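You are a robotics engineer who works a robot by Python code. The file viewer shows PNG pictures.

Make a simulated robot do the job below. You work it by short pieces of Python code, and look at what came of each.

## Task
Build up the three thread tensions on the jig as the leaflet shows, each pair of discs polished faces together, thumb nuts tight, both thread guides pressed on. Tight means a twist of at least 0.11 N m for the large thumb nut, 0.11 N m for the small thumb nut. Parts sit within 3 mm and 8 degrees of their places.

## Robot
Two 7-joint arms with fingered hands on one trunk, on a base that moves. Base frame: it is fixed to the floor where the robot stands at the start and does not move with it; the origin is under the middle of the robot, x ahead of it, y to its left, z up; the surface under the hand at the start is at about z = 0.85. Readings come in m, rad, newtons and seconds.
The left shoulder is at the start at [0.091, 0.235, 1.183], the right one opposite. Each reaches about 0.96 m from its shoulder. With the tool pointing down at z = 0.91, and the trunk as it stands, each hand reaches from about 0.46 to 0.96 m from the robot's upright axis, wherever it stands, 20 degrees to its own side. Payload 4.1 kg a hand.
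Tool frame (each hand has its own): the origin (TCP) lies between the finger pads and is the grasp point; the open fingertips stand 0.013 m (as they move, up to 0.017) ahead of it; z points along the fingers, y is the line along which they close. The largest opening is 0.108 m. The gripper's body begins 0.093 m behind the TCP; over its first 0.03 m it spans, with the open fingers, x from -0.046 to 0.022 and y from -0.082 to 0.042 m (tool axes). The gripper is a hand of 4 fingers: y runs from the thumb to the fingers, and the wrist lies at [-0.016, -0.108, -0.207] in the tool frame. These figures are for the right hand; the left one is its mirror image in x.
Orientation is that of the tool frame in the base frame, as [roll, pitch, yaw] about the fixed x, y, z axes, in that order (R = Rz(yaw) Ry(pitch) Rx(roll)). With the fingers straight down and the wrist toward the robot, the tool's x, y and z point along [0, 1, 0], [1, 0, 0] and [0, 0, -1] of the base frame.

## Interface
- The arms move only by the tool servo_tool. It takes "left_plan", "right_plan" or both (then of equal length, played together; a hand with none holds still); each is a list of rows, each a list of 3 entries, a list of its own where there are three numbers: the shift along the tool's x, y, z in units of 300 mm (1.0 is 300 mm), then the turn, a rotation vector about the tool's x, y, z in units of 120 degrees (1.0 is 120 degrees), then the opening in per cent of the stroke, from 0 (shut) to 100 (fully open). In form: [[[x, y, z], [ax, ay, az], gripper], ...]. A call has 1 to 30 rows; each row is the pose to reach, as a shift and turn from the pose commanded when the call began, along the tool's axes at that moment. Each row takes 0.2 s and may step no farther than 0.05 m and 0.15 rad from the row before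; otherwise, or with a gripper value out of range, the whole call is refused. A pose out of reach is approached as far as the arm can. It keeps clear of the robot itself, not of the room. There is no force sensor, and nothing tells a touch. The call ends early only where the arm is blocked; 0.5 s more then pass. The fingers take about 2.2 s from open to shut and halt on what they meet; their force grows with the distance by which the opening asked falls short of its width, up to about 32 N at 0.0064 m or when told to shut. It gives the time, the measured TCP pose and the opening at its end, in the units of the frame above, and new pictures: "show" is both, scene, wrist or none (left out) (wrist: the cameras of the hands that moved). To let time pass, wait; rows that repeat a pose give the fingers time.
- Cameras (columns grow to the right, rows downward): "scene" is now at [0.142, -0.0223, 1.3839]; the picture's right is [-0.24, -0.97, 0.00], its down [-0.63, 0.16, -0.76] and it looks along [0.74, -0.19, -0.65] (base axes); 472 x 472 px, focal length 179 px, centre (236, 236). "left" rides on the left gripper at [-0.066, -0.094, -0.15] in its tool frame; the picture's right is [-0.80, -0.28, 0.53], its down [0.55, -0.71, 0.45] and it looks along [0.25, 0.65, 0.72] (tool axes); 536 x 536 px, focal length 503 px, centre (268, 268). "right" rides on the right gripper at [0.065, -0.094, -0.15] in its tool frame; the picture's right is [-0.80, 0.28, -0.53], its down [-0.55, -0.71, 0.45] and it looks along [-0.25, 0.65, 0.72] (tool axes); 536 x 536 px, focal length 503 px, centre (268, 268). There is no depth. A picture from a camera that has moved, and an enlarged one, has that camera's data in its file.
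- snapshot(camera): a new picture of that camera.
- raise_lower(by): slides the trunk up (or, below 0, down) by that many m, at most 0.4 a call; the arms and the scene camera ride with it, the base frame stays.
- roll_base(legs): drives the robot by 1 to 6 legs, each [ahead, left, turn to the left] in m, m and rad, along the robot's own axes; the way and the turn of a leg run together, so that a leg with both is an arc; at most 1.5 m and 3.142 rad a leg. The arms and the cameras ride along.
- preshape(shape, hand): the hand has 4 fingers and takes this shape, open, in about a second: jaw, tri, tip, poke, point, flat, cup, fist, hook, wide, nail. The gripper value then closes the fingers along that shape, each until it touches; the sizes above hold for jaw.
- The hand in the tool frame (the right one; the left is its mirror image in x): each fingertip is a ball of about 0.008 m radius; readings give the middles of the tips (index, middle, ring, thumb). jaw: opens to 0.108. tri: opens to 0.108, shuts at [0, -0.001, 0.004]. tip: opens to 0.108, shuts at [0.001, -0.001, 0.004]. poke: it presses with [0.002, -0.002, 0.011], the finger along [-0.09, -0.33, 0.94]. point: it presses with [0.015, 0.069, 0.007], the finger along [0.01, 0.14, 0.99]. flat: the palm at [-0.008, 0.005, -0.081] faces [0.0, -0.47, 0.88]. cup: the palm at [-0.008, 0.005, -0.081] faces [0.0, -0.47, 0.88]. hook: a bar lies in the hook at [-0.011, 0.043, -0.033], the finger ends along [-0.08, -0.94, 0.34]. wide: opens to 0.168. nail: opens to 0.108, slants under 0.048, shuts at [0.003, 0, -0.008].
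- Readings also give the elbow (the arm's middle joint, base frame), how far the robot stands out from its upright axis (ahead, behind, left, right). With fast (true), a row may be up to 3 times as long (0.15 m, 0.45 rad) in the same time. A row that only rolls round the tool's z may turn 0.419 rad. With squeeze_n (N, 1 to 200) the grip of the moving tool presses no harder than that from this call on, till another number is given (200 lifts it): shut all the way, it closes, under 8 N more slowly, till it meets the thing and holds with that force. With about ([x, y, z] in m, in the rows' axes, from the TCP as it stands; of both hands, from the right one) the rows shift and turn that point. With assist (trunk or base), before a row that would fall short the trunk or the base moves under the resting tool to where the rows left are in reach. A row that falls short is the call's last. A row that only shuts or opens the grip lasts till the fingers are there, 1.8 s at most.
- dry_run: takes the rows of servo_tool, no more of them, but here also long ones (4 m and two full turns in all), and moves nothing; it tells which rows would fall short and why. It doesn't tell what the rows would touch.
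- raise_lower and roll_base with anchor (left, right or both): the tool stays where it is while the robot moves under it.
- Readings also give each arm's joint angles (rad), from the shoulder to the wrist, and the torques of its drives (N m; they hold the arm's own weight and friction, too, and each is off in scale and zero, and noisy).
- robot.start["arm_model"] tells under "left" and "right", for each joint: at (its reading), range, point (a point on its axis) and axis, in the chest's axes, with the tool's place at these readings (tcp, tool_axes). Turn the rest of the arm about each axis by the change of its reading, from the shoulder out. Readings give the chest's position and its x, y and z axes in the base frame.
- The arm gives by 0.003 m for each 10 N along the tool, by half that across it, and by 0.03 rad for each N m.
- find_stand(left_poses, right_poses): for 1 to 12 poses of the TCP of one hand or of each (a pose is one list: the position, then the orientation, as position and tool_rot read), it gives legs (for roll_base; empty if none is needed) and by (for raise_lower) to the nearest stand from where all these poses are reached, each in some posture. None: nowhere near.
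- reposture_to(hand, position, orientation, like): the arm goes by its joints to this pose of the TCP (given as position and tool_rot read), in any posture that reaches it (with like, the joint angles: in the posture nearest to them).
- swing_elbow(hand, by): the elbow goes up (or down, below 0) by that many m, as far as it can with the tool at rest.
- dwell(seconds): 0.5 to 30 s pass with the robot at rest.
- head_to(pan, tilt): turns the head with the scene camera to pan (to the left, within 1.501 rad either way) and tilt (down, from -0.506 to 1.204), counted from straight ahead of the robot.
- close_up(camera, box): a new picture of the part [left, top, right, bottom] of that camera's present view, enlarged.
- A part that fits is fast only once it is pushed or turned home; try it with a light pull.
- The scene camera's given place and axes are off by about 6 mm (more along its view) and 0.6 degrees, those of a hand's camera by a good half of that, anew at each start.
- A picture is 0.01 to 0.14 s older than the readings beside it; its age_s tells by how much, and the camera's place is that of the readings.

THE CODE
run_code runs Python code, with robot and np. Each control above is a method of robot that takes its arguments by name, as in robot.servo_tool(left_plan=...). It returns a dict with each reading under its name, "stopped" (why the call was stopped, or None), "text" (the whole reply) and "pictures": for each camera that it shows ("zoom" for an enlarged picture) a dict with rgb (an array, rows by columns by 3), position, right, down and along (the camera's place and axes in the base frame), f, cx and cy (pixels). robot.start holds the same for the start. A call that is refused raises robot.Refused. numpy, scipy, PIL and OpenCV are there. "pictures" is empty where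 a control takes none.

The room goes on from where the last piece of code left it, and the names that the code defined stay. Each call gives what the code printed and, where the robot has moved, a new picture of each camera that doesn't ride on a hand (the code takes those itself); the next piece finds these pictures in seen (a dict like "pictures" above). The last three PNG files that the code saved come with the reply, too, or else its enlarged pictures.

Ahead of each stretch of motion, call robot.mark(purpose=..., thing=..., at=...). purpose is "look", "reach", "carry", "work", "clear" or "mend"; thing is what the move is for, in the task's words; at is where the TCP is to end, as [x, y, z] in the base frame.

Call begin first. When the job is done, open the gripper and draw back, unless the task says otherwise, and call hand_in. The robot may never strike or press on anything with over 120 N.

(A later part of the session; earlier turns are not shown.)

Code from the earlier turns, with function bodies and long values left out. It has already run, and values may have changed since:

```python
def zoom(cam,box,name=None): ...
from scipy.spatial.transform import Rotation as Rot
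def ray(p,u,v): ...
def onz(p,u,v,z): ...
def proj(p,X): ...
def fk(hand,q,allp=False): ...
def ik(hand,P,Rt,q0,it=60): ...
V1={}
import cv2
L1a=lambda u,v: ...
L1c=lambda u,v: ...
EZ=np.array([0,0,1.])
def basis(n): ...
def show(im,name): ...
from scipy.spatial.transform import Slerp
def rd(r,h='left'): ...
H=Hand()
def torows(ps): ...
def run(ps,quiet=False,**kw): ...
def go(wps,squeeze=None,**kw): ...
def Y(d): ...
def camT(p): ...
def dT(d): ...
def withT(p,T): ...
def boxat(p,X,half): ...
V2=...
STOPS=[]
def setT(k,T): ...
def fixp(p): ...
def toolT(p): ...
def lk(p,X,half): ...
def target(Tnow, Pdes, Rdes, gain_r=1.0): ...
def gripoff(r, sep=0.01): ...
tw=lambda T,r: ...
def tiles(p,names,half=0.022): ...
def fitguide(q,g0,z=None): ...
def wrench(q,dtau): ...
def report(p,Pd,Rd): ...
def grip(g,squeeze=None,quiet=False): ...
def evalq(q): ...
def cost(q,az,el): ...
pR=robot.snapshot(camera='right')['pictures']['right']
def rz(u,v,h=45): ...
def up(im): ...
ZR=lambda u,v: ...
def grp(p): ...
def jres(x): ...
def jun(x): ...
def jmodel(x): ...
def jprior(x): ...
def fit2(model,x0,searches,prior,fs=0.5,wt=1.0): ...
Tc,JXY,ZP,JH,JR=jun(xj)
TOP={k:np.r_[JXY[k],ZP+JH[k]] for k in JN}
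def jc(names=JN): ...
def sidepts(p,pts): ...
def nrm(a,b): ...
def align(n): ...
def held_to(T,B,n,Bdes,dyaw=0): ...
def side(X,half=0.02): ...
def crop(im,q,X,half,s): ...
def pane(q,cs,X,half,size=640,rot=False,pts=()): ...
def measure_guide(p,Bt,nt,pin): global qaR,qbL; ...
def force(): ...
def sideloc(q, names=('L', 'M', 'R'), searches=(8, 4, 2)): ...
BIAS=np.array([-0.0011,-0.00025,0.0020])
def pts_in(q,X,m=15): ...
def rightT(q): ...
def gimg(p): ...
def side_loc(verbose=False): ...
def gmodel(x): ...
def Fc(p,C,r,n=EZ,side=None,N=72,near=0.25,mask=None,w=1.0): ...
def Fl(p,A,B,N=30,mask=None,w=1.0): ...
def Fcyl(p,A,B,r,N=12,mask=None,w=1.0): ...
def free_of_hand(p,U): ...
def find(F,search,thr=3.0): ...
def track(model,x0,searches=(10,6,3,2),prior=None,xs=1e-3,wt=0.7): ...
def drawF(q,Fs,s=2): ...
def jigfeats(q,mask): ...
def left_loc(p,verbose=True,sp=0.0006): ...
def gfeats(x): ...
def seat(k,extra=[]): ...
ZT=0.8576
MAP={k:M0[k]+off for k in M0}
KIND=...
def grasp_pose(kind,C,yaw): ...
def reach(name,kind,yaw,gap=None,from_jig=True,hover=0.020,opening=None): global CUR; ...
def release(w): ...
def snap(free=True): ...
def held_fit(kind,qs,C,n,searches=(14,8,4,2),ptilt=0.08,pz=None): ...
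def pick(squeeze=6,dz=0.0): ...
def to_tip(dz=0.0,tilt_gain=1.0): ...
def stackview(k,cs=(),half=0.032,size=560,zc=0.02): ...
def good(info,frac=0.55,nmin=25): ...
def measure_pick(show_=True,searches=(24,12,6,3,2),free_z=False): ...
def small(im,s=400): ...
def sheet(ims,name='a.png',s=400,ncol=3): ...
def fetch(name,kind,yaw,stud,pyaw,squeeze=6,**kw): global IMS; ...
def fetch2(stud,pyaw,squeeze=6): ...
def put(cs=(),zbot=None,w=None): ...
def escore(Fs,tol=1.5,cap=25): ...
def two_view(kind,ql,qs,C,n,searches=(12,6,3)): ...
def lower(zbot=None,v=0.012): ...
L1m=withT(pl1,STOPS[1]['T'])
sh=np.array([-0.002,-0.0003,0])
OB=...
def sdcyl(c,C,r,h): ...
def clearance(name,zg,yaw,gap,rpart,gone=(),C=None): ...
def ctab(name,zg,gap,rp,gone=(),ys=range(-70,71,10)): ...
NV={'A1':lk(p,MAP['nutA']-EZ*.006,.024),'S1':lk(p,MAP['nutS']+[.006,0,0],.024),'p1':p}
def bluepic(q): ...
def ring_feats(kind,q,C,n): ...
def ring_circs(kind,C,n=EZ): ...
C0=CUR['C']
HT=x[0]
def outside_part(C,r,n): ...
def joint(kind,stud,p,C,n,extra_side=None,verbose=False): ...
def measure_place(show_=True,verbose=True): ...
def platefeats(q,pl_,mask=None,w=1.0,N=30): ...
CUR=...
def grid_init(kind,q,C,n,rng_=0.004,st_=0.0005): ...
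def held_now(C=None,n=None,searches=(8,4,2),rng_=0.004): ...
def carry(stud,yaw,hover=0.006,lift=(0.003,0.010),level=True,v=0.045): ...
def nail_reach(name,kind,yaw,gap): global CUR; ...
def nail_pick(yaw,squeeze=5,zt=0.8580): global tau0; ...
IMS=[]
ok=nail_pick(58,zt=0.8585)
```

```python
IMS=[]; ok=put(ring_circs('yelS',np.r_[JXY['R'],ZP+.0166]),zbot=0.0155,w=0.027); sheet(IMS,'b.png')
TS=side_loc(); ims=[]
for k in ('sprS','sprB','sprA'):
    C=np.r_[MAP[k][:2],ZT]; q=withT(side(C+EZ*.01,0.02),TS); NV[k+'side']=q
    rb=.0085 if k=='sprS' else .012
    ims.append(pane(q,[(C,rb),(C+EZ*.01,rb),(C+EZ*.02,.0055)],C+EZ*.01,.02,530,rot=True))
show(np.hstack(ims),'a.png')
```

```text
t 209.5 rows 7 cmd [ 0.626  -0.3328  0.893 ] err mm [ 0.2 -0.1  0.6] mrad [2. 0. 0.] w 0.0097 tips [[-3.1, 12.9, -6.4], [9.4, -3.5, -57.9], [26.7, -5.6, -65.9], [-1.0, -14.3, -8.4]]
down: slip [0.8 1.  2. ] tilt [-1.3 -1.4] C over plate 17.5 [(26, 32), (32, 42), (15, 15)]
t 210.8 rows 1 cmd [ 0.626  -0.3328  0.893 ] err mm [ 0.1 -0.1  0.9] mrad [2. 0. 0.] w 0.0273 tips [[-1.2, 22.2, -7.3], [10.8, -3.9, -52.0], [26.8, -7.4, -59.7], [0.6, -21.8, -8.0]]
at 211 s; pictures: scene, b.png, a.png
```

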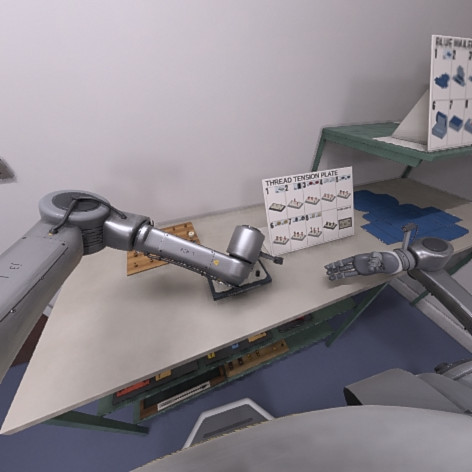

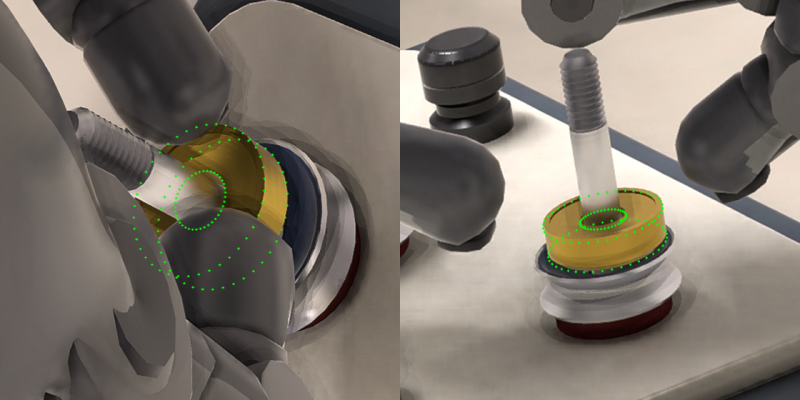

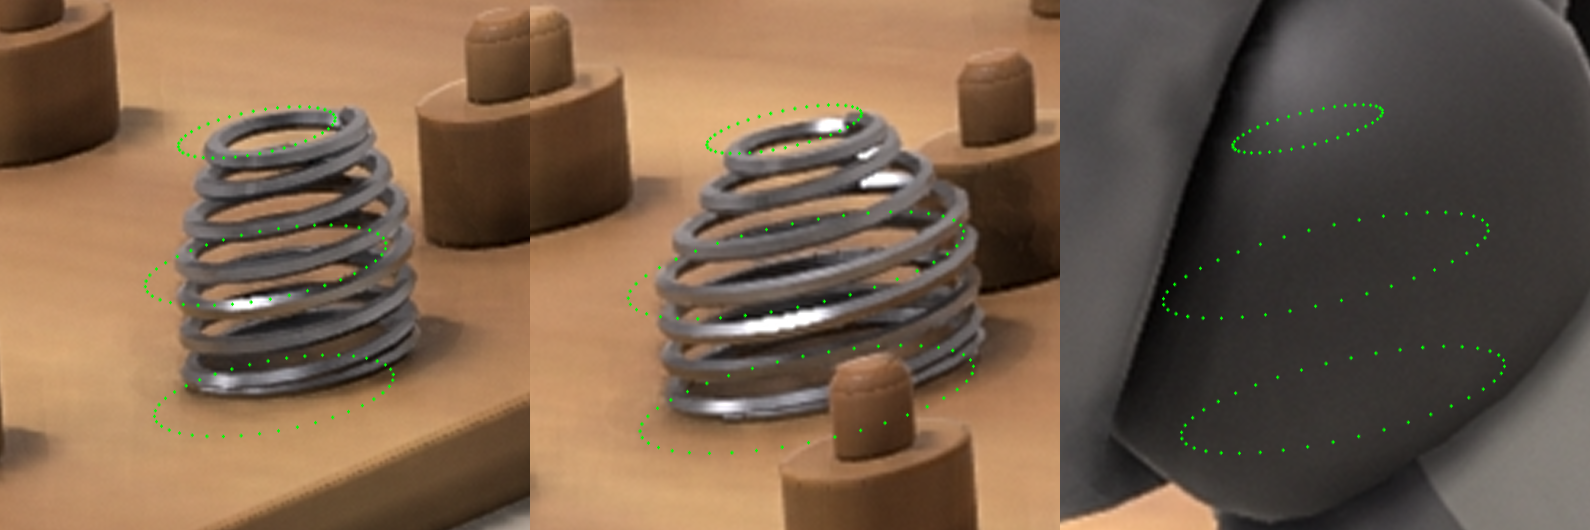

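```python
MAP['sprA']=onz(L1m,*L1a(516,932)[1],ZT+.0168)+sh*.5; MAP['sprB']=onz(L1m,*L1c(288,990)[1],ZT+.0168)+sh*.5; MAP['sprS']=onz(NV['sS'],(1349-1200)*536/400,143*536/400,ZT+.0168)
for k in ('sprA','sprB','sprS'): OB[k]=(OB[k][0]-.0005,.0175)
g=['blueA','blueB','blueS','domeS','yelA','yelB','yelS']
for k,rp in (('sprA',.0113),('sprB',.0113),('sprS',.0083)): ctab(k,.0098,2*rp+.008,rp,g,range(-80,81,10))
qA=withT(V2['e'],STOPS[2]['T']); qS=NV['sS']
def sprc(C,rb): return [(C,.0056),(C,.0042),(C-EZ*.0162,rb)]
show(np.hstack([pane(withT(V1['L1'],STOPS[1]['T']),sprc(MAP['sprA']-sh*.5,.0113),MAP['sprA']-EZ*.008,.02,530),pane(qS,sprc(MAP['sprS'],.0083),MAP['sprS']-EZ*.008,.02,530)]),'a.png')
for k,y in (('sprA',-70),('sprA',65),('sprB',-50),('sprS',-70),('sprS',60)):
    print(k,y,robot.dry_run(left_plan=torows([(np.r_[H.P[:2],.96],H.R,30),(np.r_[MAP[k][:2],.95],Y(y),30),(np.r_[MAP[k][:2],.868],Y(y),30)]))['text'].split('\n')[0])
```

```text
sprA [0.8244 0.0946 0.8744] -80:13 -70:10 -60:7 -50:3 -40:-0 -30:-4 -20:-8 -10:-10 0:-8 10:-4 20:-5 30:-7 40:-4 50:-1 60:3 70:7 80:11
sprB [ 0.853  -0.0118  0.8744] -80:9 -70:11 -60:11 -50:12 -40:9 -30:5 -20:2 -10:-1 0:-2 10:-6 20:-8 30:-10 40:-8 50:-7 60:-3 70:-0 80:3
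sprS [ 0.8126 -0.1355  0.8744] -80:13 -70:13 -60:9 -50:6 -40:3 -30:-0 -20:-3 -10:-4 0:-2 10:0 20:-2 30:-5 40:-5 50:-2 60:1 70:4 80:7
sprA -70 every row is in reach
sprA 65 every row is in reach
sprB -50 every row is in reach
sprS -70 every row is in reach
sprS 60 every row is in reach
at 211 s; pictures: scene, a.png
```

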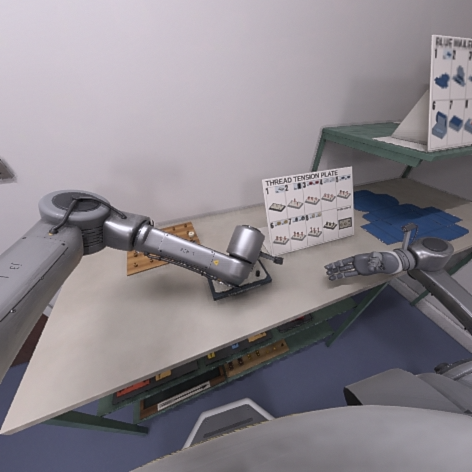

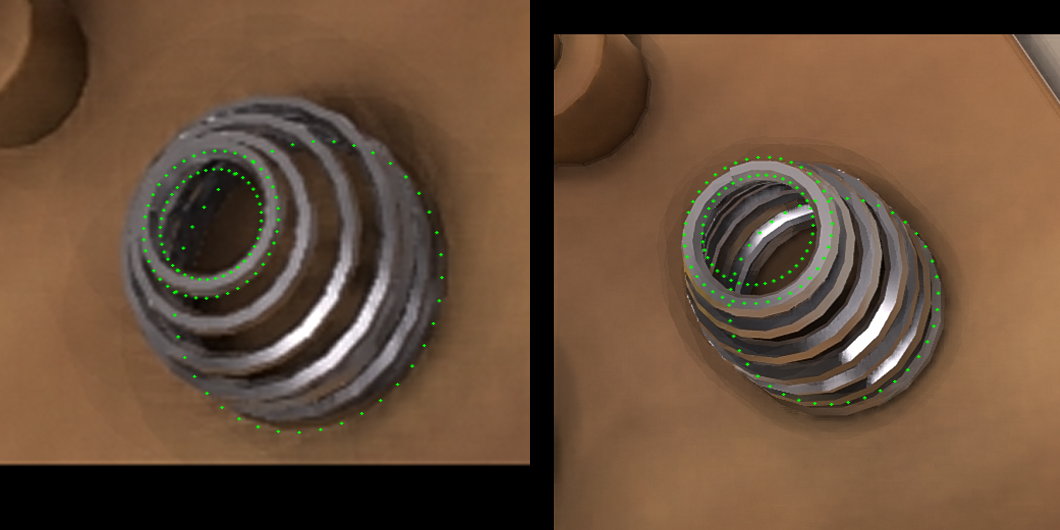

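```python
KIND['sprL']=dict(r=.0113,grip=-.0070,bot=-.0168,wide=-.010,rings=[(0,.0056,None,1),(0,.0042,None,1),(-.0162,.0113,'near',1)],thing='large spring')
KIND['sprS']=dict(r=.0083,grip=-.0070,bot=-.0168,wide=-.010,rings=[(0,.0056,None,1),(0,.0042,None,1),(-.0162,.0085,'near',1)],thing='small spring')
robot.mark(purpose='clear',thing='small yellow washer',at=[0.68,-0.24,0.97])
r=go([(np.r_[H.P[:2],0.962],H.R,H.g),(np.array([0.68,-0.24,0.968]),Y(-35),H.g)],v=0.04,blend=0.025)
robot.mark(purpose='reach',thing='large spring',at=MAP['sprA'].round(4).tolist())
r=robot.preshape(shape='tip',hand='left'); H.g=100; H.last=r
r=reach('sprA','sprL',-62,gap=0.033,from_jig=False,hover=0.024); print(measure_pick(False,searches=(12,6,3)))
C=CUR['C']; qs=withT(side(C,0.03),side_loc())
show(np.hstack([pane(CUR['q'],ring_circs('sprL',C),C-EZ*.008,.02,700),pane(qs,ring_circs('sprL',C),C,.03,700,rot=True)]),'a.png')
```

```text
t 212.6 rows 7 cmd [ 0.68  -0.24   0.968] err mm [0.1 1.6 3.7] mrad [-4. -5.  3.] w 0.0273 tips [[-1.2, 22.2, -7.3], [10.0, -3.8, -50.7], [26.8, -8.0, -59.5], [0.6, -21.8, -8.0]]
t 216.6 rows 12 cmd [0.8256 0.0943 0.894 ] err mm [-1.3  0.9  0.7] mrad [-4. -1. -1.] w 0.0356 tips [[0.3, 24.2, 3.5], [9.0, -4.3, -50.8], [27.4, -7.9, -60.2], [2.0, -24.8, 3.3]]
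sprA moved [ 0.32 -0.22 -0.63] [(23, 68), (28, 62), (14, 27)] gap 34.0
False
at 217 s; pictures: scene, a.png
```

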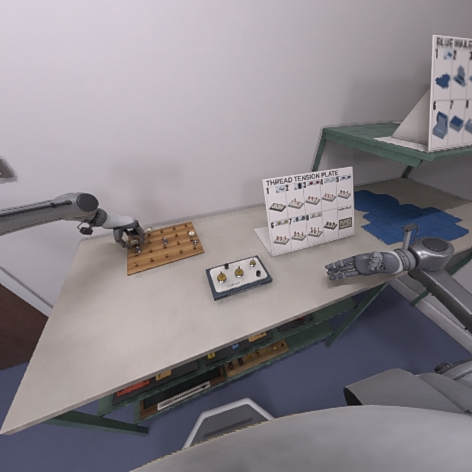

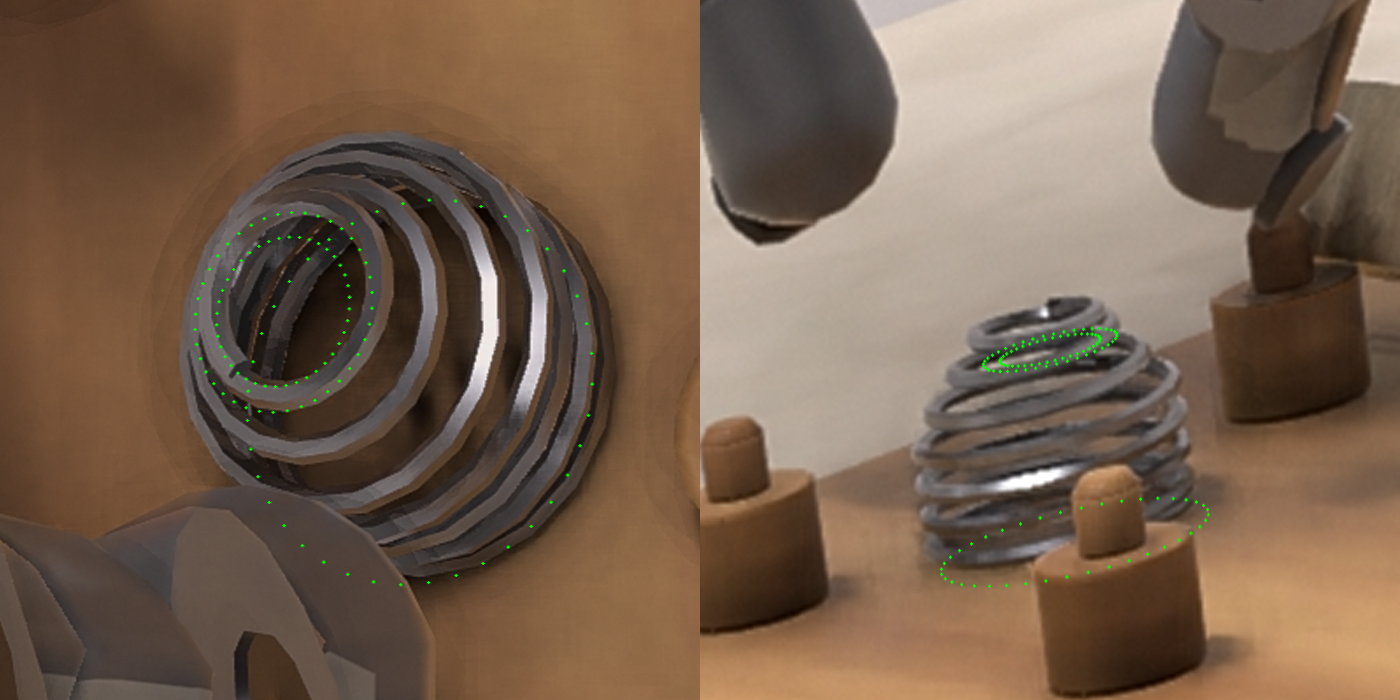

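```python
from scipy.interpolate import PchipInterpolator, CubicSpline
UK=np.array([0,.5,1,2,3,4,5,6,6.5])
SPR={'sprL':dict(r=np.array([4.6,5.0,5.9,8.2,9.9,10.7,10.9,10.9,10.9])/1000,z=np.array([17.8,17.0,15.7,12.9,10.1,7.2,4.3,1.5,0.7])/1000,w=.00062)}
def helix(m,B,n,ph,N=260):
    u=np.linspace(0.03,UK[-1],N); r=CubicSpline(UK,m['r'])(u); z=CubicSpline(UK,m['z'])(u); a,b=basis(n); an=ph-2*np.pi*u
    o=np.outer(np.cos(an),a)+np.outer(np.sin(an),b); X=B+r[:,None]*o+z[:,None]*n; T=np.gradient(X,axis=0); T/=np.linalg.norm(T,axis=1)[:,None]
    return X,T,o,u
def hfeats(q,m,B,n,ph,N=260):
    X,T,o,u=helix(m,B,n,ph,N); v=q['position']-B; v/=np.linalg.norm(v); s=np.cross(T,v); ns=np.linalg.norm(s,axis=1); s/=ns[:,None]
    vh=v-n*(v@n); vh/=np.linalg.norm(vh); steep=v@n>0.55
    keep=((o@vh>(-0.15 if steep else -0.1))|(u<1.0))&(ns>0.35)
    return [dict(p=q,X=X+k*m['w']*s,T=T,keep=keep,mask=None,w=0.6) for k in (1,-1)]
def hpane(q,m,B,n,ph,half=.02,size=700,rot=False,cs=(),ctr=None):
    X=B+n*.009 if ctr is None else ctr; im=pane(q,list(cs),X,half,size); s=size/(2*half*q['f']/((X-q['position'])@q['along'])); u0=proj(q,X)
    Xh=helix(m,B,n,ph)[0][hfeats(q,m,B,n,ph)[0]['keep']]
    for w in (proj(q,Xh)-u0)*s+size/2-0.5: cv2.circle(im,(int(round(w[0]*16)),int(round(w[1]*16))),20,(0,255,0),-1,cv2.LINE_AA,4)
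    return up(im) if rot else im
q=CUR['q']; m=SPR['sprL']; sc=700/(2*.02*q['f']/((C-EZ*.008-q['position'])@q['along'])); uc=proj(q,C-EZ*.008)
pp=lambda x,y:uc+(np.array([x,y])-350)/sc
Ctop=onz(q,*pp(292,300),ZT+.0172); E=onz(q,*pp(238,372),ZT+.0178); a,b=basis(EZ); ph=np.arctan2((E-Ctop)@b,(E-Ctop)@a); B=np.r_[Ctop[:2],ZT]
show(np.hstack([hpane(q,m,B,EZ,ph),hpane(qs,m,B,EZ,ph,rot=True)]),'a.png')
```

```text
at 217 s; pictures: a.png
```

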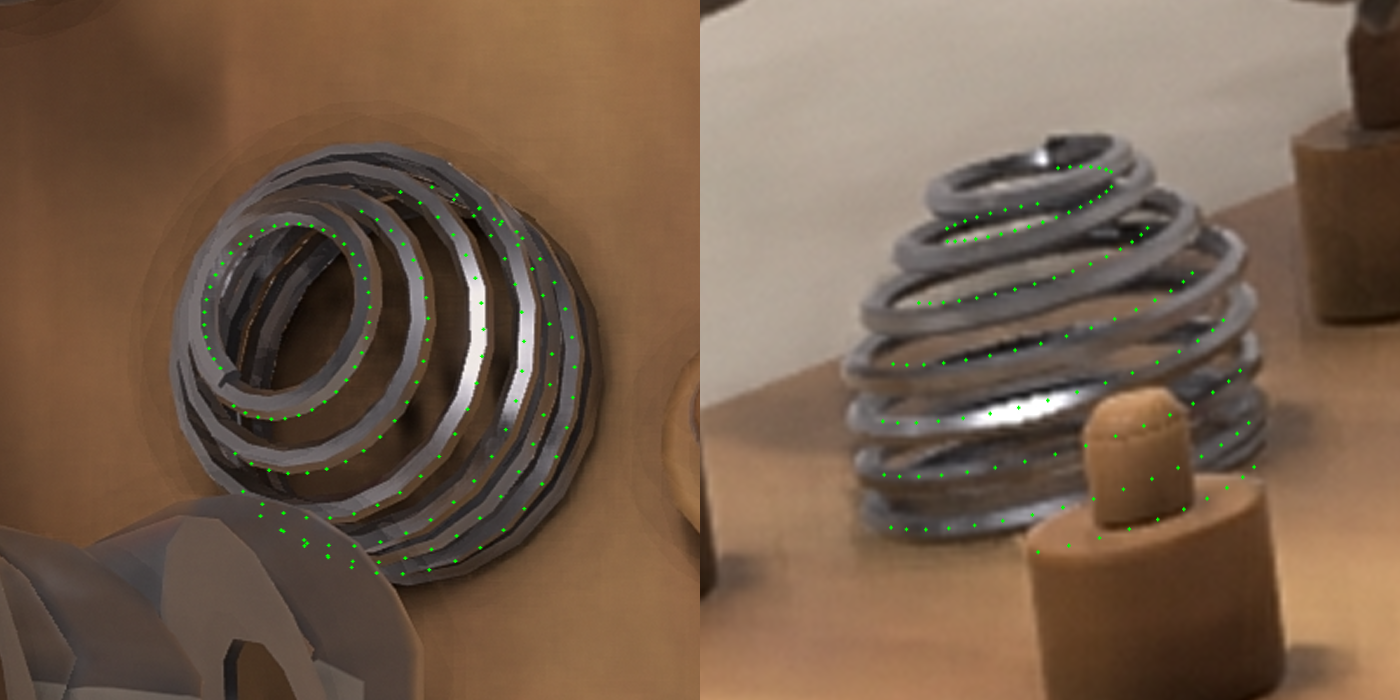

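```python
UK=np.array([0,.5,1,2,3,4,5,6,7,7.4])
m0=dict(r=np.array([4.7,5.0,5.8,8.0,9.8,10.7,10.9,10.9,10.9,10.9])/1000,z=np.array([19.4,18.8,17.6,14.9,12.2,9.5,6.8,4.1,1.4,0.7])/1000,w=.00062)
Ctop=onz(q,*pp(292,300),ZT+.0188); B=np.r_[Ctop[:2],ZT]
def unp(x): return dict(r=x[6:16],z=x[16:26],w=x[26])
def smodel(x):
    mm=unp(x); q2=withT(qs,camT(qs)@dT(np.r_[0,0,0,x[4:6],0]))
    return hfeats(q,mm,x[:3],EZ,x[3])+hfeats(q2,mm,x[:3],EZ,x[3])
def spri(x,m0=m0): return np.r_[(x[2]-ZT)/.0003,(x[6:16]-m0['r'])/.0004,(x[16:26]-m0['z'])/.0006,np.diff(x[16:26]-m0['z'],2)/.00025,np.diff(x[6:16]-m0['r'],2)/.0003,(x[26]-.00062)/.00005,x[4:6]/.002]
x=np.r_[B,ph,0,0,m0['r'],m0['z'],m0['w']]
s,a_,b_=max((escore(smodel(np.r_[x[:4],a_,b_,x[6:]])[2:]),a_,b_) for a_ in np.arange(-.003,.0031,.0004) for b_ in np.arange(-.0016,.0017,.0004)); print(a_,b_); x[4:6]=a_,b_
x,info=track(smodel,x,(5,4,3,2),prior=spri,xs=np.r_[[1e-3]*3,.05,[1e-3]*23]); print((x*1000).round(1),info)
m=unp(x); SPR['sprL']=m; B=x[:3]; ph=x[3]; q2=withT(qs,camT(qs)@dT(np.r_[0,0,0,x[4:6],0]))
show(np.hstack([hpane(q,m,B,EZ,ph),hpane(q2,m,B,EZ,ph,rot=True)]),'a.png')
```

```text
-0.0013999999999999993 0.00039999999999999996
[ 8.2250e+02  9.4300e+01  8.5760e+02 -2.3489e+03 -1.3000e+00  6.0000e-01
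  4.4000e+00  4.8000e+00  5.7000e+00  8.0000e+00  1.0000e+01  1.0800e+01
  1.0900e+01  1.1000e+01  1.1000e+01  1.0900e+01  1.9300e+01  1.8800e+01
  1.7600e+01  1.5000e+01  1.2200e+01  9.4000e+00  6.8000e+00  4.1000e+00
  1.4000e+00  8.0000e-01  6.0000e-01] [(54, 118), (81, 126), (79, 115), (75, 116)]
at 217 s; pictures: a.png
```

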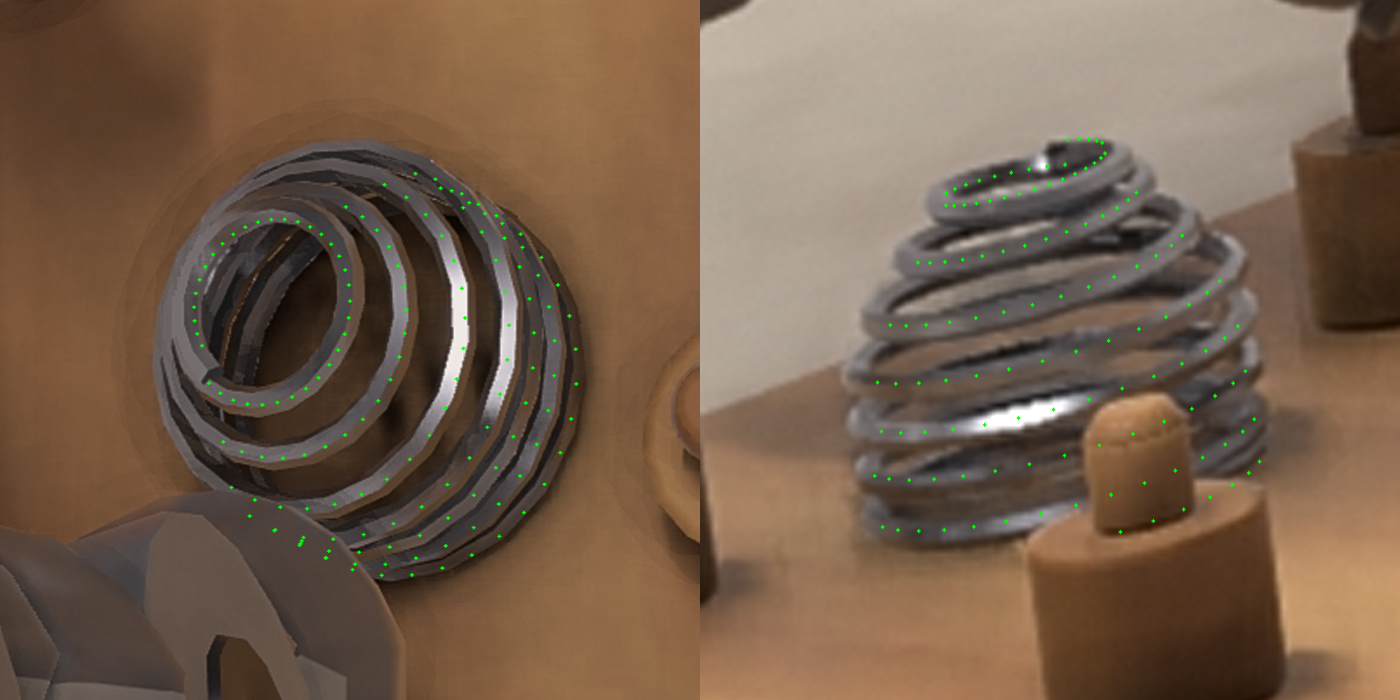

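```python
_rf=ring_feats; _rc=ring_circs
def phase(): 
    d=CUR['phw'] if CUR.get('pht') is None else H.R@CUR['pht']; a,b=basis(EZ); return np.arctan2(d@b,d@a)
def ring_feats(kind,q,C,n):
    if kind in SPR: return hfeats(q,SPR[kind],C,n,phase(),200)
    return _rf(kind,q,C,n)
def ring_circs(kind,C,n=EZ):
    if kind in SPR: return [(X,1e-5,n) for X in helix(SPR[kind],C,n,phase(),130)[0]]
    return _rc(kind,C,n)
def setph(ph): a,b=basis(EZ); CUR['phw']=a*np.cos(ph)+b*np.sin(ph); CUR['pht']=None
KIND['sprL'].update(r=.0115,grip=.0108,bot=0.0,wide=.004,shaft=.026); KIND['sprS'].update(r=.0086,grip=.0108,bot=0.0,wide=.004,shaft=.026)
setph(ph); CUR['C']=B.copy()
def pick(squeeze=6,dz=0.0):
    kind,yaw=CUR['kind'],CUR['yaw']; g=KIND[kind]; C=CUR['C']; T=CUR['T']
    Pd=grasp_pose(kind,C,yaw)+EZ*dz; P,R=target(T,Pd,Y(yaw),gain_r=0.0)
    r=go([(np.r_[P[:2],0.6*H.P[2]+0.4*P[2]],R,H.g),(P,R,H.g)],v=0.012,blend=0.004)
    e=rd(r)[0]-H.P-BIAS
    if r['stopped'] or e[2]>0.003: print('NOT DOWN',e); return False
    r=grip(0,squeeze=squeeze)
    if 'phw' in CUR: CUR['pht']=H.R.T@CUR['phw']
    held_now(C,EZ,searches=(5,3,2),rng_=0.0025); return True
ok=pick(6); C=CUR['C']; qs=side(C+EZ*.01,0.03); sheet([CUR['img'],pane(qs,[],C+EZ*.01,.025,560,rot=True)],s=560)
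```

```text
t 217.8 rows 4 cmd [0.8235 0.0938 0.8714] err mm [-0.4  1.   0.4] mrad [-4. -1. -1.] w 0.033 tips [[0.3, 24.2, 3.5], [9.0, -4.3, -50.8], [27.2, -6.6, -58.5], [2.0, -24.8, 3.3]]
t 219.3 rows 1 cmd [0.8235 0.0938 0.8714] err mm [-0.4  1.3  0.7] mrad [-4. -1. -1.] w 0.0165 tips [[0.2, 16.2, 3.4], [9.6, -3.6, -55.6], [27.2, -8.0, -65.2], [-0.2, -16.3, 2.7]]
held in tool [ 0.5  0.2 15. ] tilt [-0.8 -0.3] [(57, 82), (43, 71)]
at 219 s; pictures: scene, a.png
```

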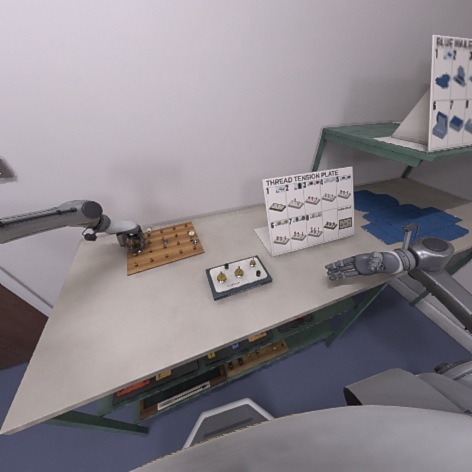

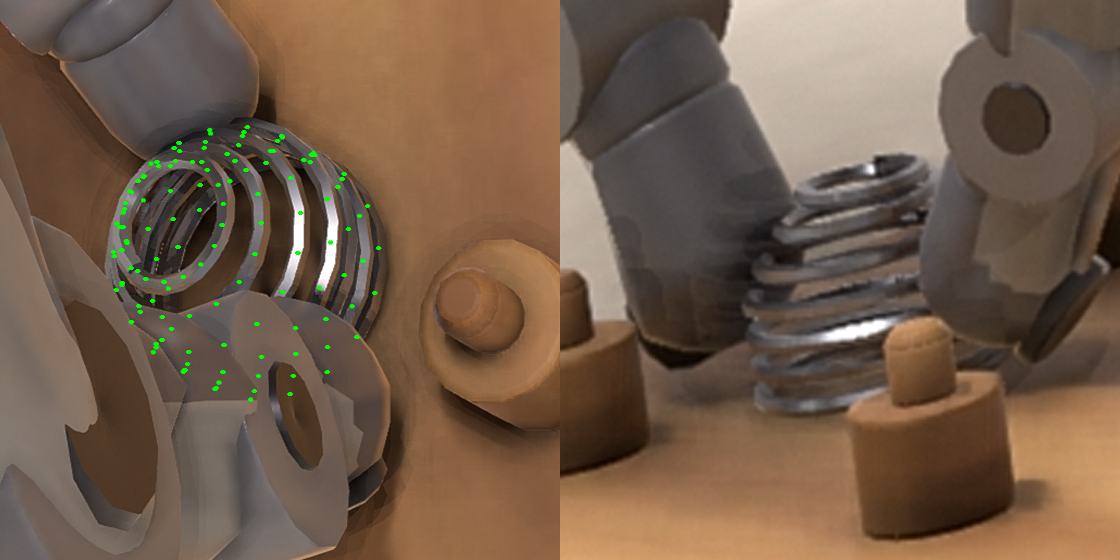

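```python
r=carry('L',-20,hover=0.006)
held_now(searches=(5,3,2),rng_=0.0025)
def held_fit(kind,qs,C,n,searches=(14,8,4,2),ptilt=0.08,pz=None):
    if kind in SPR: searches=(5,3,2)
    def model(x): 
        nn=nrm(*x[3:5]); return [F for q in qs for F in ring_feats(kind,q,x[:3],nn)]
    x0=np.r_[C,n[:2]/n[2]]
    x,info=track(model,x0,searches,prior=lambda y:np.r_[(y[3:]-x0[3:])/ptilt,(y[:3]-x0[:3])/0.003],xs=np.array([1e-3]*3+[.05]*2))
    return x[:3],nrm(*x[3:5]),info
measure_place(False)
def placeview(size=640,half=.022):
    C,n,k=CUR['C'],CUR['n'],CUR['stud']; cs=ring_circs(CUR['kind'],C,n)+[(TOP[k],JR[0]),(TOP[k]-EZ*HT,.003)]; X=C+n*.005
    return np.hstack([pane(CUR['ql'],cs,X,half,size),pane(CUR['qs'],cs,X-EZ*.003,half,size,rot=True)])
show(placeview(),'a.png')
```

```text
t 222.8 rows 15 cmd [ 0.5887 -0.2125  0.9407] err mm [-0.7  1.1  0.8] mrad [-4.  2.  3.] w 0.0121 tips [[-1.4, 13.5, 4.0], [8.8, -3.8, -57.5], [26.7, -6.8, -65.5], [-0.5, -13.3, 3.2]]
held in tool [-2.4 -0.2 14.1] tilt [ 1.1 -0.6] [(12, 28), (11, 21)]
scan t,u -3.2 1.2 [(20, 21), (10, 10), (20, 22), (10, 10), (13, 15), (11, 14), (12, 13), (2, 3), (0, 11), (14, 14), (14, 14)]
tool-cmd-bias [1.5 0.7 0.2] slip [-0.5 -0.4  0.5] B-top [-0.42 -2.31  6.56] tilt [4.7 0.5] [(11, 27), (14, 22), (9, 19), (16, 23), (2, 5), (2, 7), (6, 9), (3, 5), (6, 13), (14, 14), (0, 11), (11, 11), (13, 13)]
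at 223 s; pictures: scene, a.png
```

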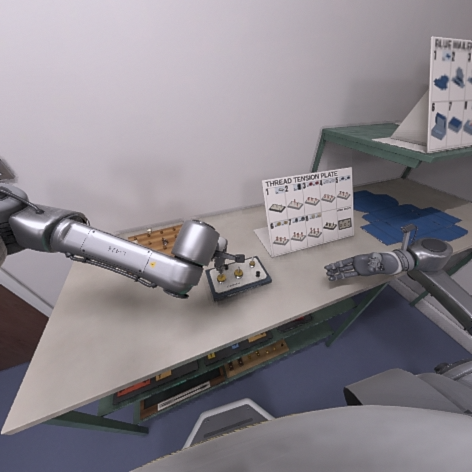

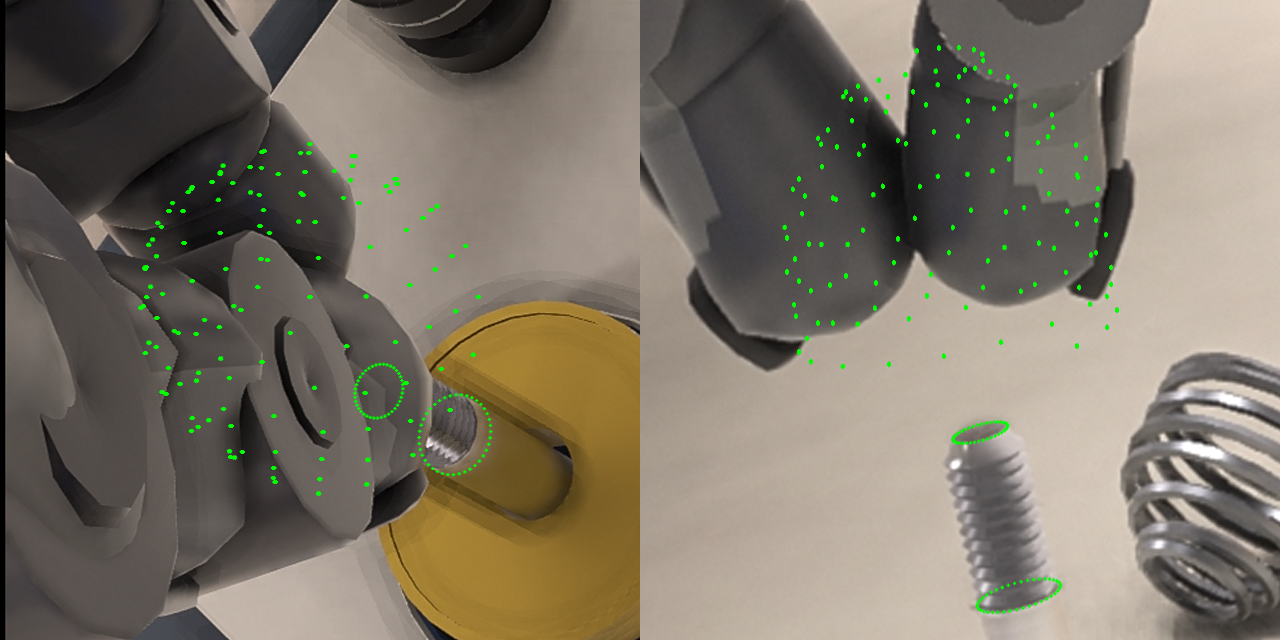

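```python
p=snap(); TS=side_loc(); 
pRn=robot.snapshot(camera='right')['pictures']['right']
q=withT(zoom('right',[40,110,240,310]),TS); 
psn=robot.snapshot(camera='scene')['pictures']['scene']; qsc=zoom('scene',[180,225,280,325])
show(np.hstack([np.asarray(p['rgb']),up(np.asarray(q['rgb'])),cv2.resize(np.asarray(qsc['rgb']),(536,536))]).astype(np.uint8),'a.png')
print(robot.dry_run(left_plan=[[[0,0,0],[0,0,0],0]])['text'])
```

```text
every row is in reach
left fingertips at the last pose, as now bent (base frame): [[0.594, -0.215, 0.938], [0.587, -0.202, 0.994], [0.589, -0.184, 1.003], [0.58, -0.21, 0.94]]
at 223 s; pictures: scene, a.png
```

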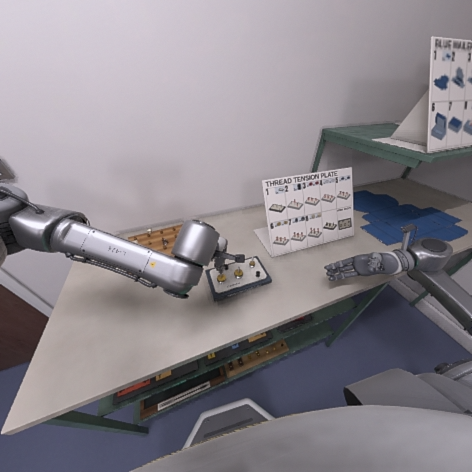

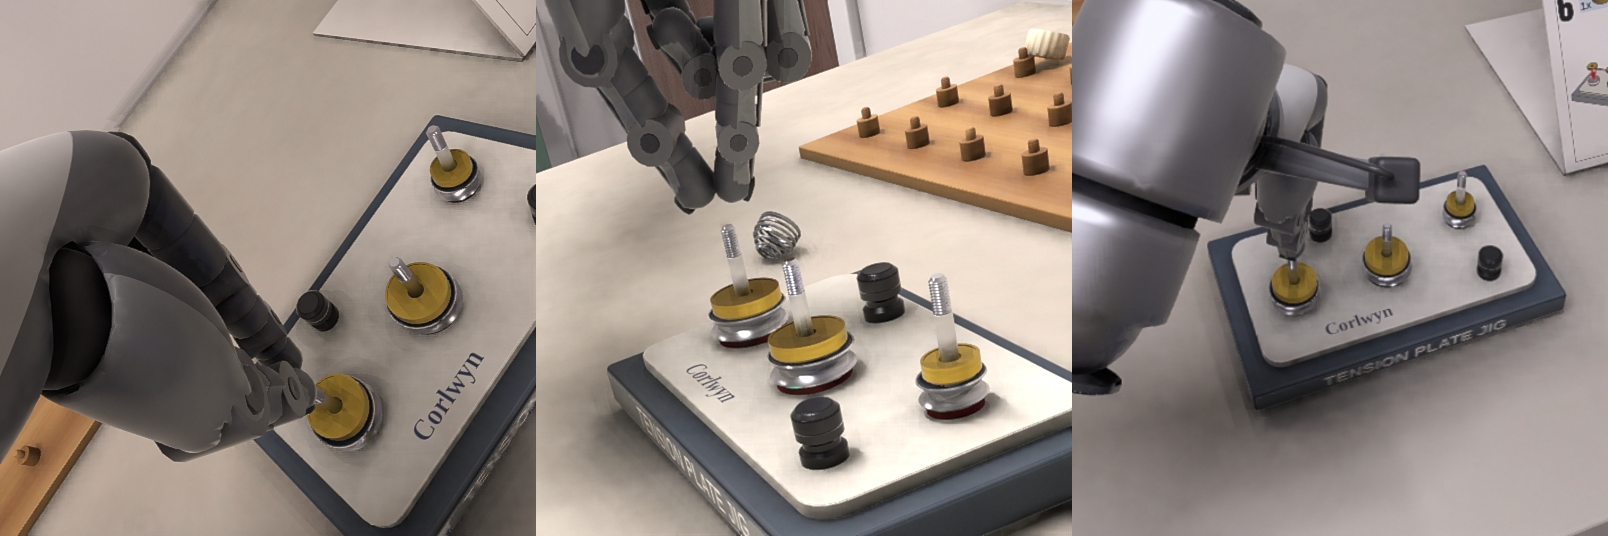

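```python
u=np.array([40+236*200/536,110+(536-(777-536))*200/536]); print(u)
qf=withT(rz(u[0],u[1],30),TS)
ZTAB=0.8496
Cf=onz(withT(pR,TS),u[0],u[1],ZTAB+0.011); print(Cf)
show(pane(qf,[],Cf,.02,900,rot=True),'a.png')
```

```text
[128.05970149 220.07462687]
[ 0.64298006 -0.04803466  0.8606    ]
at 223 s; pictures: a.png
```

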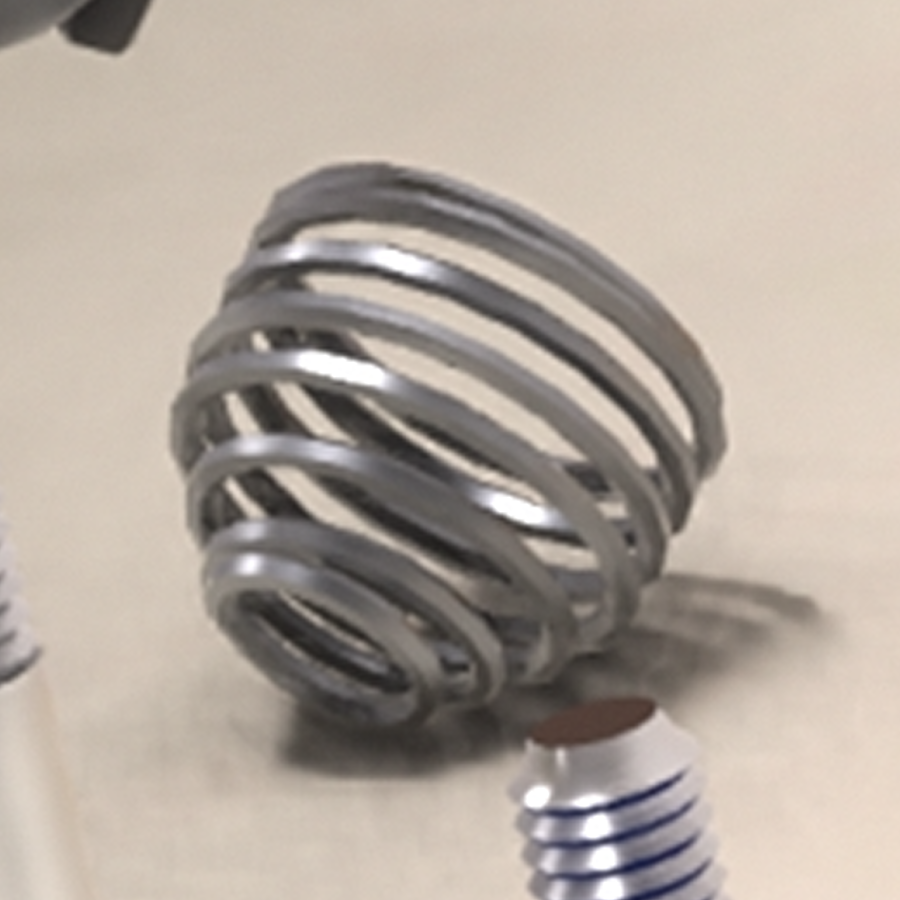

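```python
def panepx(q,X,half,size,x,y,rot=False):
    if rot: x,y=y,size-x
    s=size/(2*half*q['f']/((X-q['position'])@q['along'])); return proj(q,X)+(np.array([x,y])-size/2)/s
oT,dTp=ray(qf,*panepx(qf,Cf,.02,900,320,645,True)); oB,dB=ray(qf,*panepx(qf,Cf,.02,900,490,330,True)); D=np.linalg.norm(Cf-oT)
Tp=oT+dTp*(D-.006); Bp=oB+dB*(D+.005); n0=(Tp-Bp)/np.linalg.norm(Tp-Bp); Bp=Bp-n0*.0008
m=SPR['sprL']
def fr(n):
    a=np.cross(EZ,n); a/=np.linalg.norm(a); return a,np.cross(n,a)
def helix(m,B,n,ph,N=260):
    u=np.linspace(0.03,UK[-1],N); r=CubicSpline(UK,m['r'])(u); z=CubicSpline(UK,m['z'])(u); a,b=basis(n) if n[2]>0.7 else fr(n); an=ph-2*np.pi*u
    o=np.outer(np.cos(an),a)+np.outer(np.sin(an),b); X=B+r[:,None]*o+z[:,None]*n; T=np.gradient(X,axis=0); T/=np.linalg.norm(T,axis=1)[:,None]
    return X,T,o,u
def axn(az,el): return np.array([np.cos(el)*np.cos(az),np.cos(el)*np.sin(az),np.sin(el)])
def lowz(B,n,ph): return helix(m,B,n,ph)[0][:,2].min()-m['w']
res_=[]
for ph0 in np.arange(0,2*np.pi,np.pi/6):
    x0=np.r_[Bp,np.arctan2(n0[1],n0[0]),np.arcsin(n0[2]),ph0]
    x,info=track(lambda x:hfeats(qf,m,x[:3],axn(x[3],x[4]),x[5],160),x0,(10,6,3),prior=lambda x:np.r_[(lowz(x[:3],axn(x[3],x[4]),x[5])-ZTAB)/.001,(x[:3]-Bp)/.01],xs=np.array([1e-3]*3+[.05]*3))
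    res_.append((sum(i[0] for i in info),x))
res_.sort(key=lambda t:-t[0]); print([t[0] for t in res_]); xf=res_[0][1]; print(xf[:3].round(4),np.degrees(xf[3:]).round(1))
show(hpane(qf,m,xf[:3],axn(xf[3],xf[4]),xf[5],rot=True),'a.png')
```

```text
[90, 85, 81, 78, 78, 76, 76, 74, 71, 70, 68, 63]
[ 0.6484 -0.0425  0.8645] [-142.6  -26.6  138.8]
at 223 s; pictures: a.png
```

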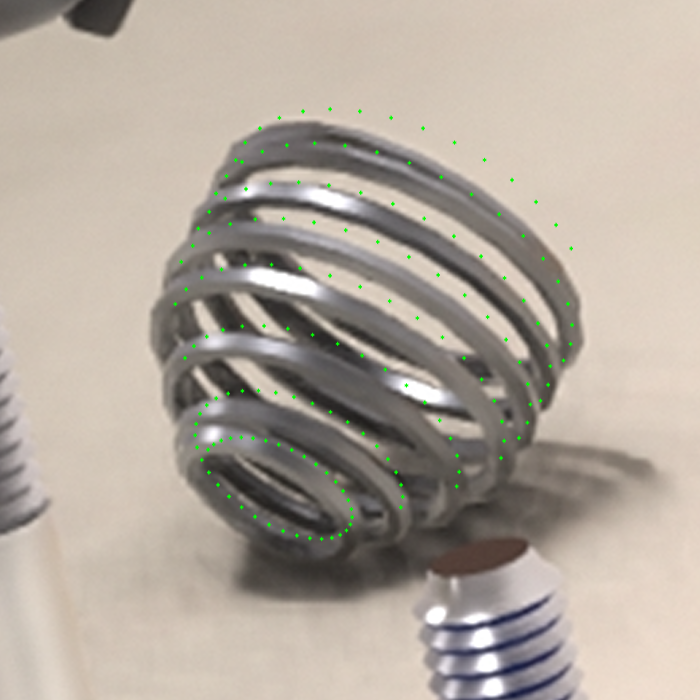

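```python
from scipy.optimize import minimize, differential_evolution
def hmask(q,m,B,n,ph):
    U=proj(q,helix(m,B,n,ph,200)[0])-0.5; w=2*m['w']*q['f']/((B-q['position'])@q['along']); im=np.zeros(q['rgb'].shape[:2],np.uint8)
    cv2.polylines(im,[(U*16).astype(np.int32)],False,255,max(1,int(round(w))),cv2.LINE_8,4); return im>0
a=np.asarray(qf['rgb']).astype(float); sat=(a[...,0]-a[...,2])/(a.sum(2)/3); mk=(sat<0.135)|(a.mean(2)<70)
uu,vv=np.meshgrid(np.arange(536),np.arange(536)); uc=proj(qf,Cf); roi=np.hypot(uu-uc[0],vv-uc[1])<125
us=proj(qf,TOP['M']); roi&=~((uu>us[0]-12)&(np.abs(vv-us[1])<45))
mk&=roi; W=np.where(mk,1.0,-1.0)*roi
def sc(x): return -W[hmask(qf,m,x[:3],axn(x[3],x[4]),x[5])].sum()
def full(y):
    B=Bp+qf['right']*y[0]+qf['down']*y[1]; n=axn(y[2],y[3]); d=B-qf['position']; d/=np.linalg.norm(d)
    B=B+d*(ZTAB-lowz(B,n,y[4]))/d[2]; return np.r_[B,y[2:]]
o=differential_evolution(lambda y:sc(full(y)),[(-.004,.004),(-.004,.004),(-3.1,-1.7),(-1.1,-.2),(0,6.28)],seed=1,maxiter=60,popsize=14,tol=1e-4,polish=False)
xf=full(o.x); print(o.fun,mk.sum(),xf[:3].round(4),np.degrees(xf[3:]).round(1))
hm=hmask(qf,m,xf[:3],axn(xf[3],xf[4]),xf[5]); vis=np.dstack([mk*255,hm*255,hm*0]).astype(np.uint8)
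show(np.hstack([hpane(qf,m,xf[:3],axn(xf[3],xf[4]),xf[5],rot=True,size=600),pane(dict(qf,rgb=vis),[],Cf,.02,600,rot=True)]),'a.png')
```

```text
-12447.0 25626 [ 0.6471 -0.0453  0.8645] [-144.1  -27.2  156.4]
at 223 s; pictures: a.png
```

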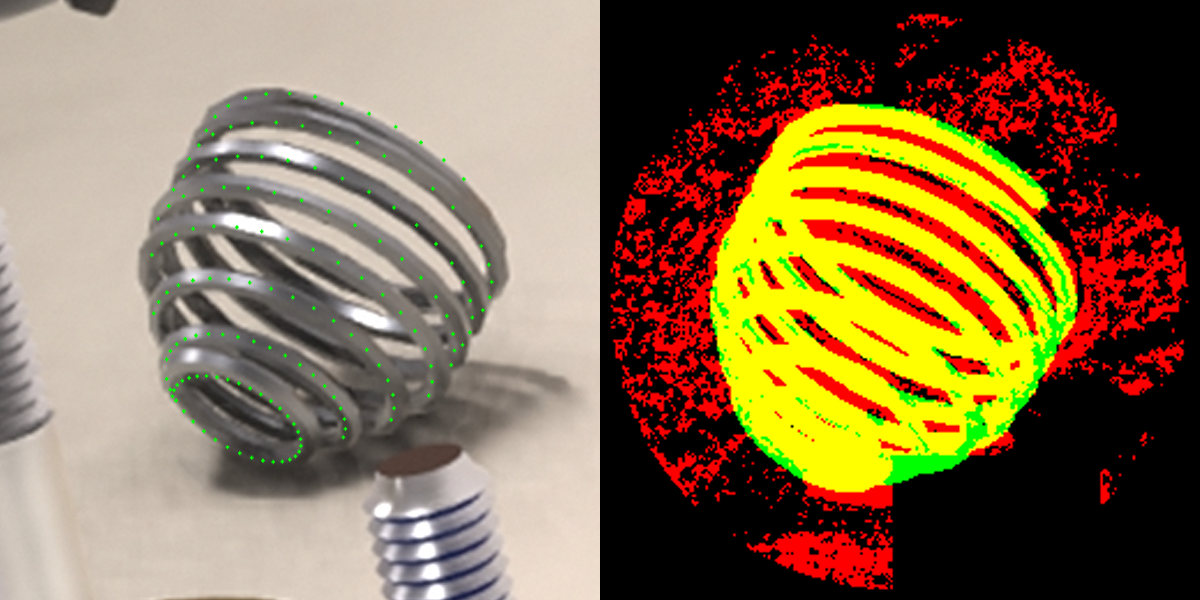

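```python
def YT(yaw,gam): return Y(yaw)@Rot.from_euler('y',np.radians(gam)).as_matrix()
nf=axn(xf[3],xf[4]); Gs=xf[:3]+nf*0.0045; yaw=np.degrees(xf[3])+90; print(Gs,yaw)
def longdry(wps):
    out=[];P0,R0=H.P,H.R
    for P,R in wps:
        k=max(1,int(np.ceil(Rot.from_matrix(R0.T@R).magnitude()/0.5))); sl=Slerp([0,1],Rot.from_matrix([R0,R]))
        out+=[(P0+(P-P0)*(i+1)/k,sl((i+1)/k).as_matrix(),30) for i in range(k)]; P0,R0=P,R
    return robot.dry_run(left_plan=torows(out))['text'].split('left fingertips')[0]
def iktrace(wps,q=None):
    q=np.array(H.last['left_joint angles']) if q is None else q; P0,R0=H.P,H.R
    for P,R in wps:
        sl=Slerp([0,1],Rot.from_matrix([R0,R]))
        for t in np.linspace(0,1,12)[1:]: q,e=ik('left',P0+(P-P0)*t-C0,sl(t).as_matrix(),q)
        pts=fk('left',q,True)[2]+C0; print('  ',q.round(2),round(e*1000,1),'elbow',pts[3].round(2),'wrist',pts[5].round(2)); P0,R0=P,R
C0=np.array([0.0950,-0.152,1.1677])
for g0,fy in ((45,0),(45,-25),(40,20)):
    wps=[(H.P+EZ*.03,H.R),(Gs+EZ*.04,YT(yaw,g0)),(Gs,YT(yaw,g0)),(Gs+EZ*.09,YT(yaw,g0)),(TOP['L']+EZ*.05,YT(fy,g0-117)),(TOP['L']-EZ*.015,YT(fy,g0-117))]
    print(g0,fy,longdry(wps)); iktrace(wps)
```

```text
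[ 0.64386863 -0.04760394  0.86245024] -54.086046324313884
45 0 every row is in reach

   [ 1.62  0.65 -1.57  2.33  0.84 -1.38  1.81] 0.0 elbow [0.55 0.17 1.24] wrist [ 0.49 -0.16  1.18]
   [ 1.58  0.83 -2.12  2.38  0.08 -1.37  1.2 ] 0.0 elbow [0.53 0.25 1.23] wrist [ 0.47 -0.04  1.06]
   [ 1.51  0.79 -2.15  2.31  0.01 -1.37  1.22] 0.0 elbow [0.53 0.24 1.2 ] wrist [ 0.47 -0.04  1.02]
   [ 1.69  0.89 -2.07  2.45  0.19 -1.35  1.16] 0.1 elbow [0.51 0.26 1.27] wrist [ 0.47 -0.04  1.11]
   [ 0.66  0.78 -1.19  2.27 -0.17 -0.68  2.49] 0.0 elbow [0.4  0.31 0.96] wrist [ 0.48 -0.01  1.02]
   [ 0.52  0.72 -1.18  2.14 -0.3  -0.54  2.47] 0.1 elbow [0.36 0.3  0.92] wrist [ 0.48 -0.01  0.96]
45 -25 every row is in reach

   [ 1.62  0.65 -1.57  2.33  0.84 -1.38  1.81] 0.0 elbow [0.55 0.17 1.24] wrist [ 0.49 -0.16  1.18]
   [ 1.58  0.83 -2.12  2.38  0.08 -1.37  1.2 ] 0.0 elbow [0.53 0.25 1.23] wrist [ 0.47 -0.04  1.06]
   [ 1.51  0.79 -2.15  2.31  0.01 -1.37  1.22] 0.0 elbow [0.53 0.24 1.2 ] wrist [ 0.47 -0.04  1.02]
   [ 1.69  0.89 -2.07  2.45  0.19 -1.35  1.16] 0.1 elbow [0.51 0.26 1.27] wrist [ 0.47 -0.04  1.11]
   [ 0.89  0.91 -1.28  2.15  0.57 -0.16  1.91] 0.0 elbow [0.44 0.33 1.04] wrist [0.58 0.02 1.02]
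   [ 0.8   0.85 -1.32  2.05  0.53 -0.08  1.83] 0.1 elbow [0.43 0.32 1.  ] wrist [0.58 0.02 0.96]
40 20 every row is in reach

   [ 1.62  0.65 -1.57  2.33  0.84 -1.38  1.81] 0.0 elbow [0.55 0.17 1.24] wrist [ 0.49 -0.16  1.18]
   [ 1.56  0.89 -2.05  2.38  0.13 -1.28  1.17] 0.0 elbow [0.52 0.27 1.23] wrist [ 0.48 -0.03  1.07]
   [ 1.48  0.84 -2.08  2.31  0.05 -1.28  1.19] 0.0 elbow [0.52 0.26 1.2 ] wrist [ 0.48 -0.03  1.03]
   [ 1.66  0.95 -2.01  2.45  0.25 -1.26  1.14] 0.1 elbow [0.5  0.27 1.27] wrist [ 0.48 -0.03  1.12]
   [ 0.6   0.63 -1.29  2.29 -0.54 -1.11  2.73] 0.0 elbow [0.39 0.27 0.91] wrist [ 0.42 -0.06  1.  ]
   [ 0.5   0.62 -1.31  2.13 -0.7  -0.96  2.83] 0.1 elbow [0.36 0.27 0.89] wrist [ 0.42 -0.06  0.94]
at 223 s; pictures: scene
```

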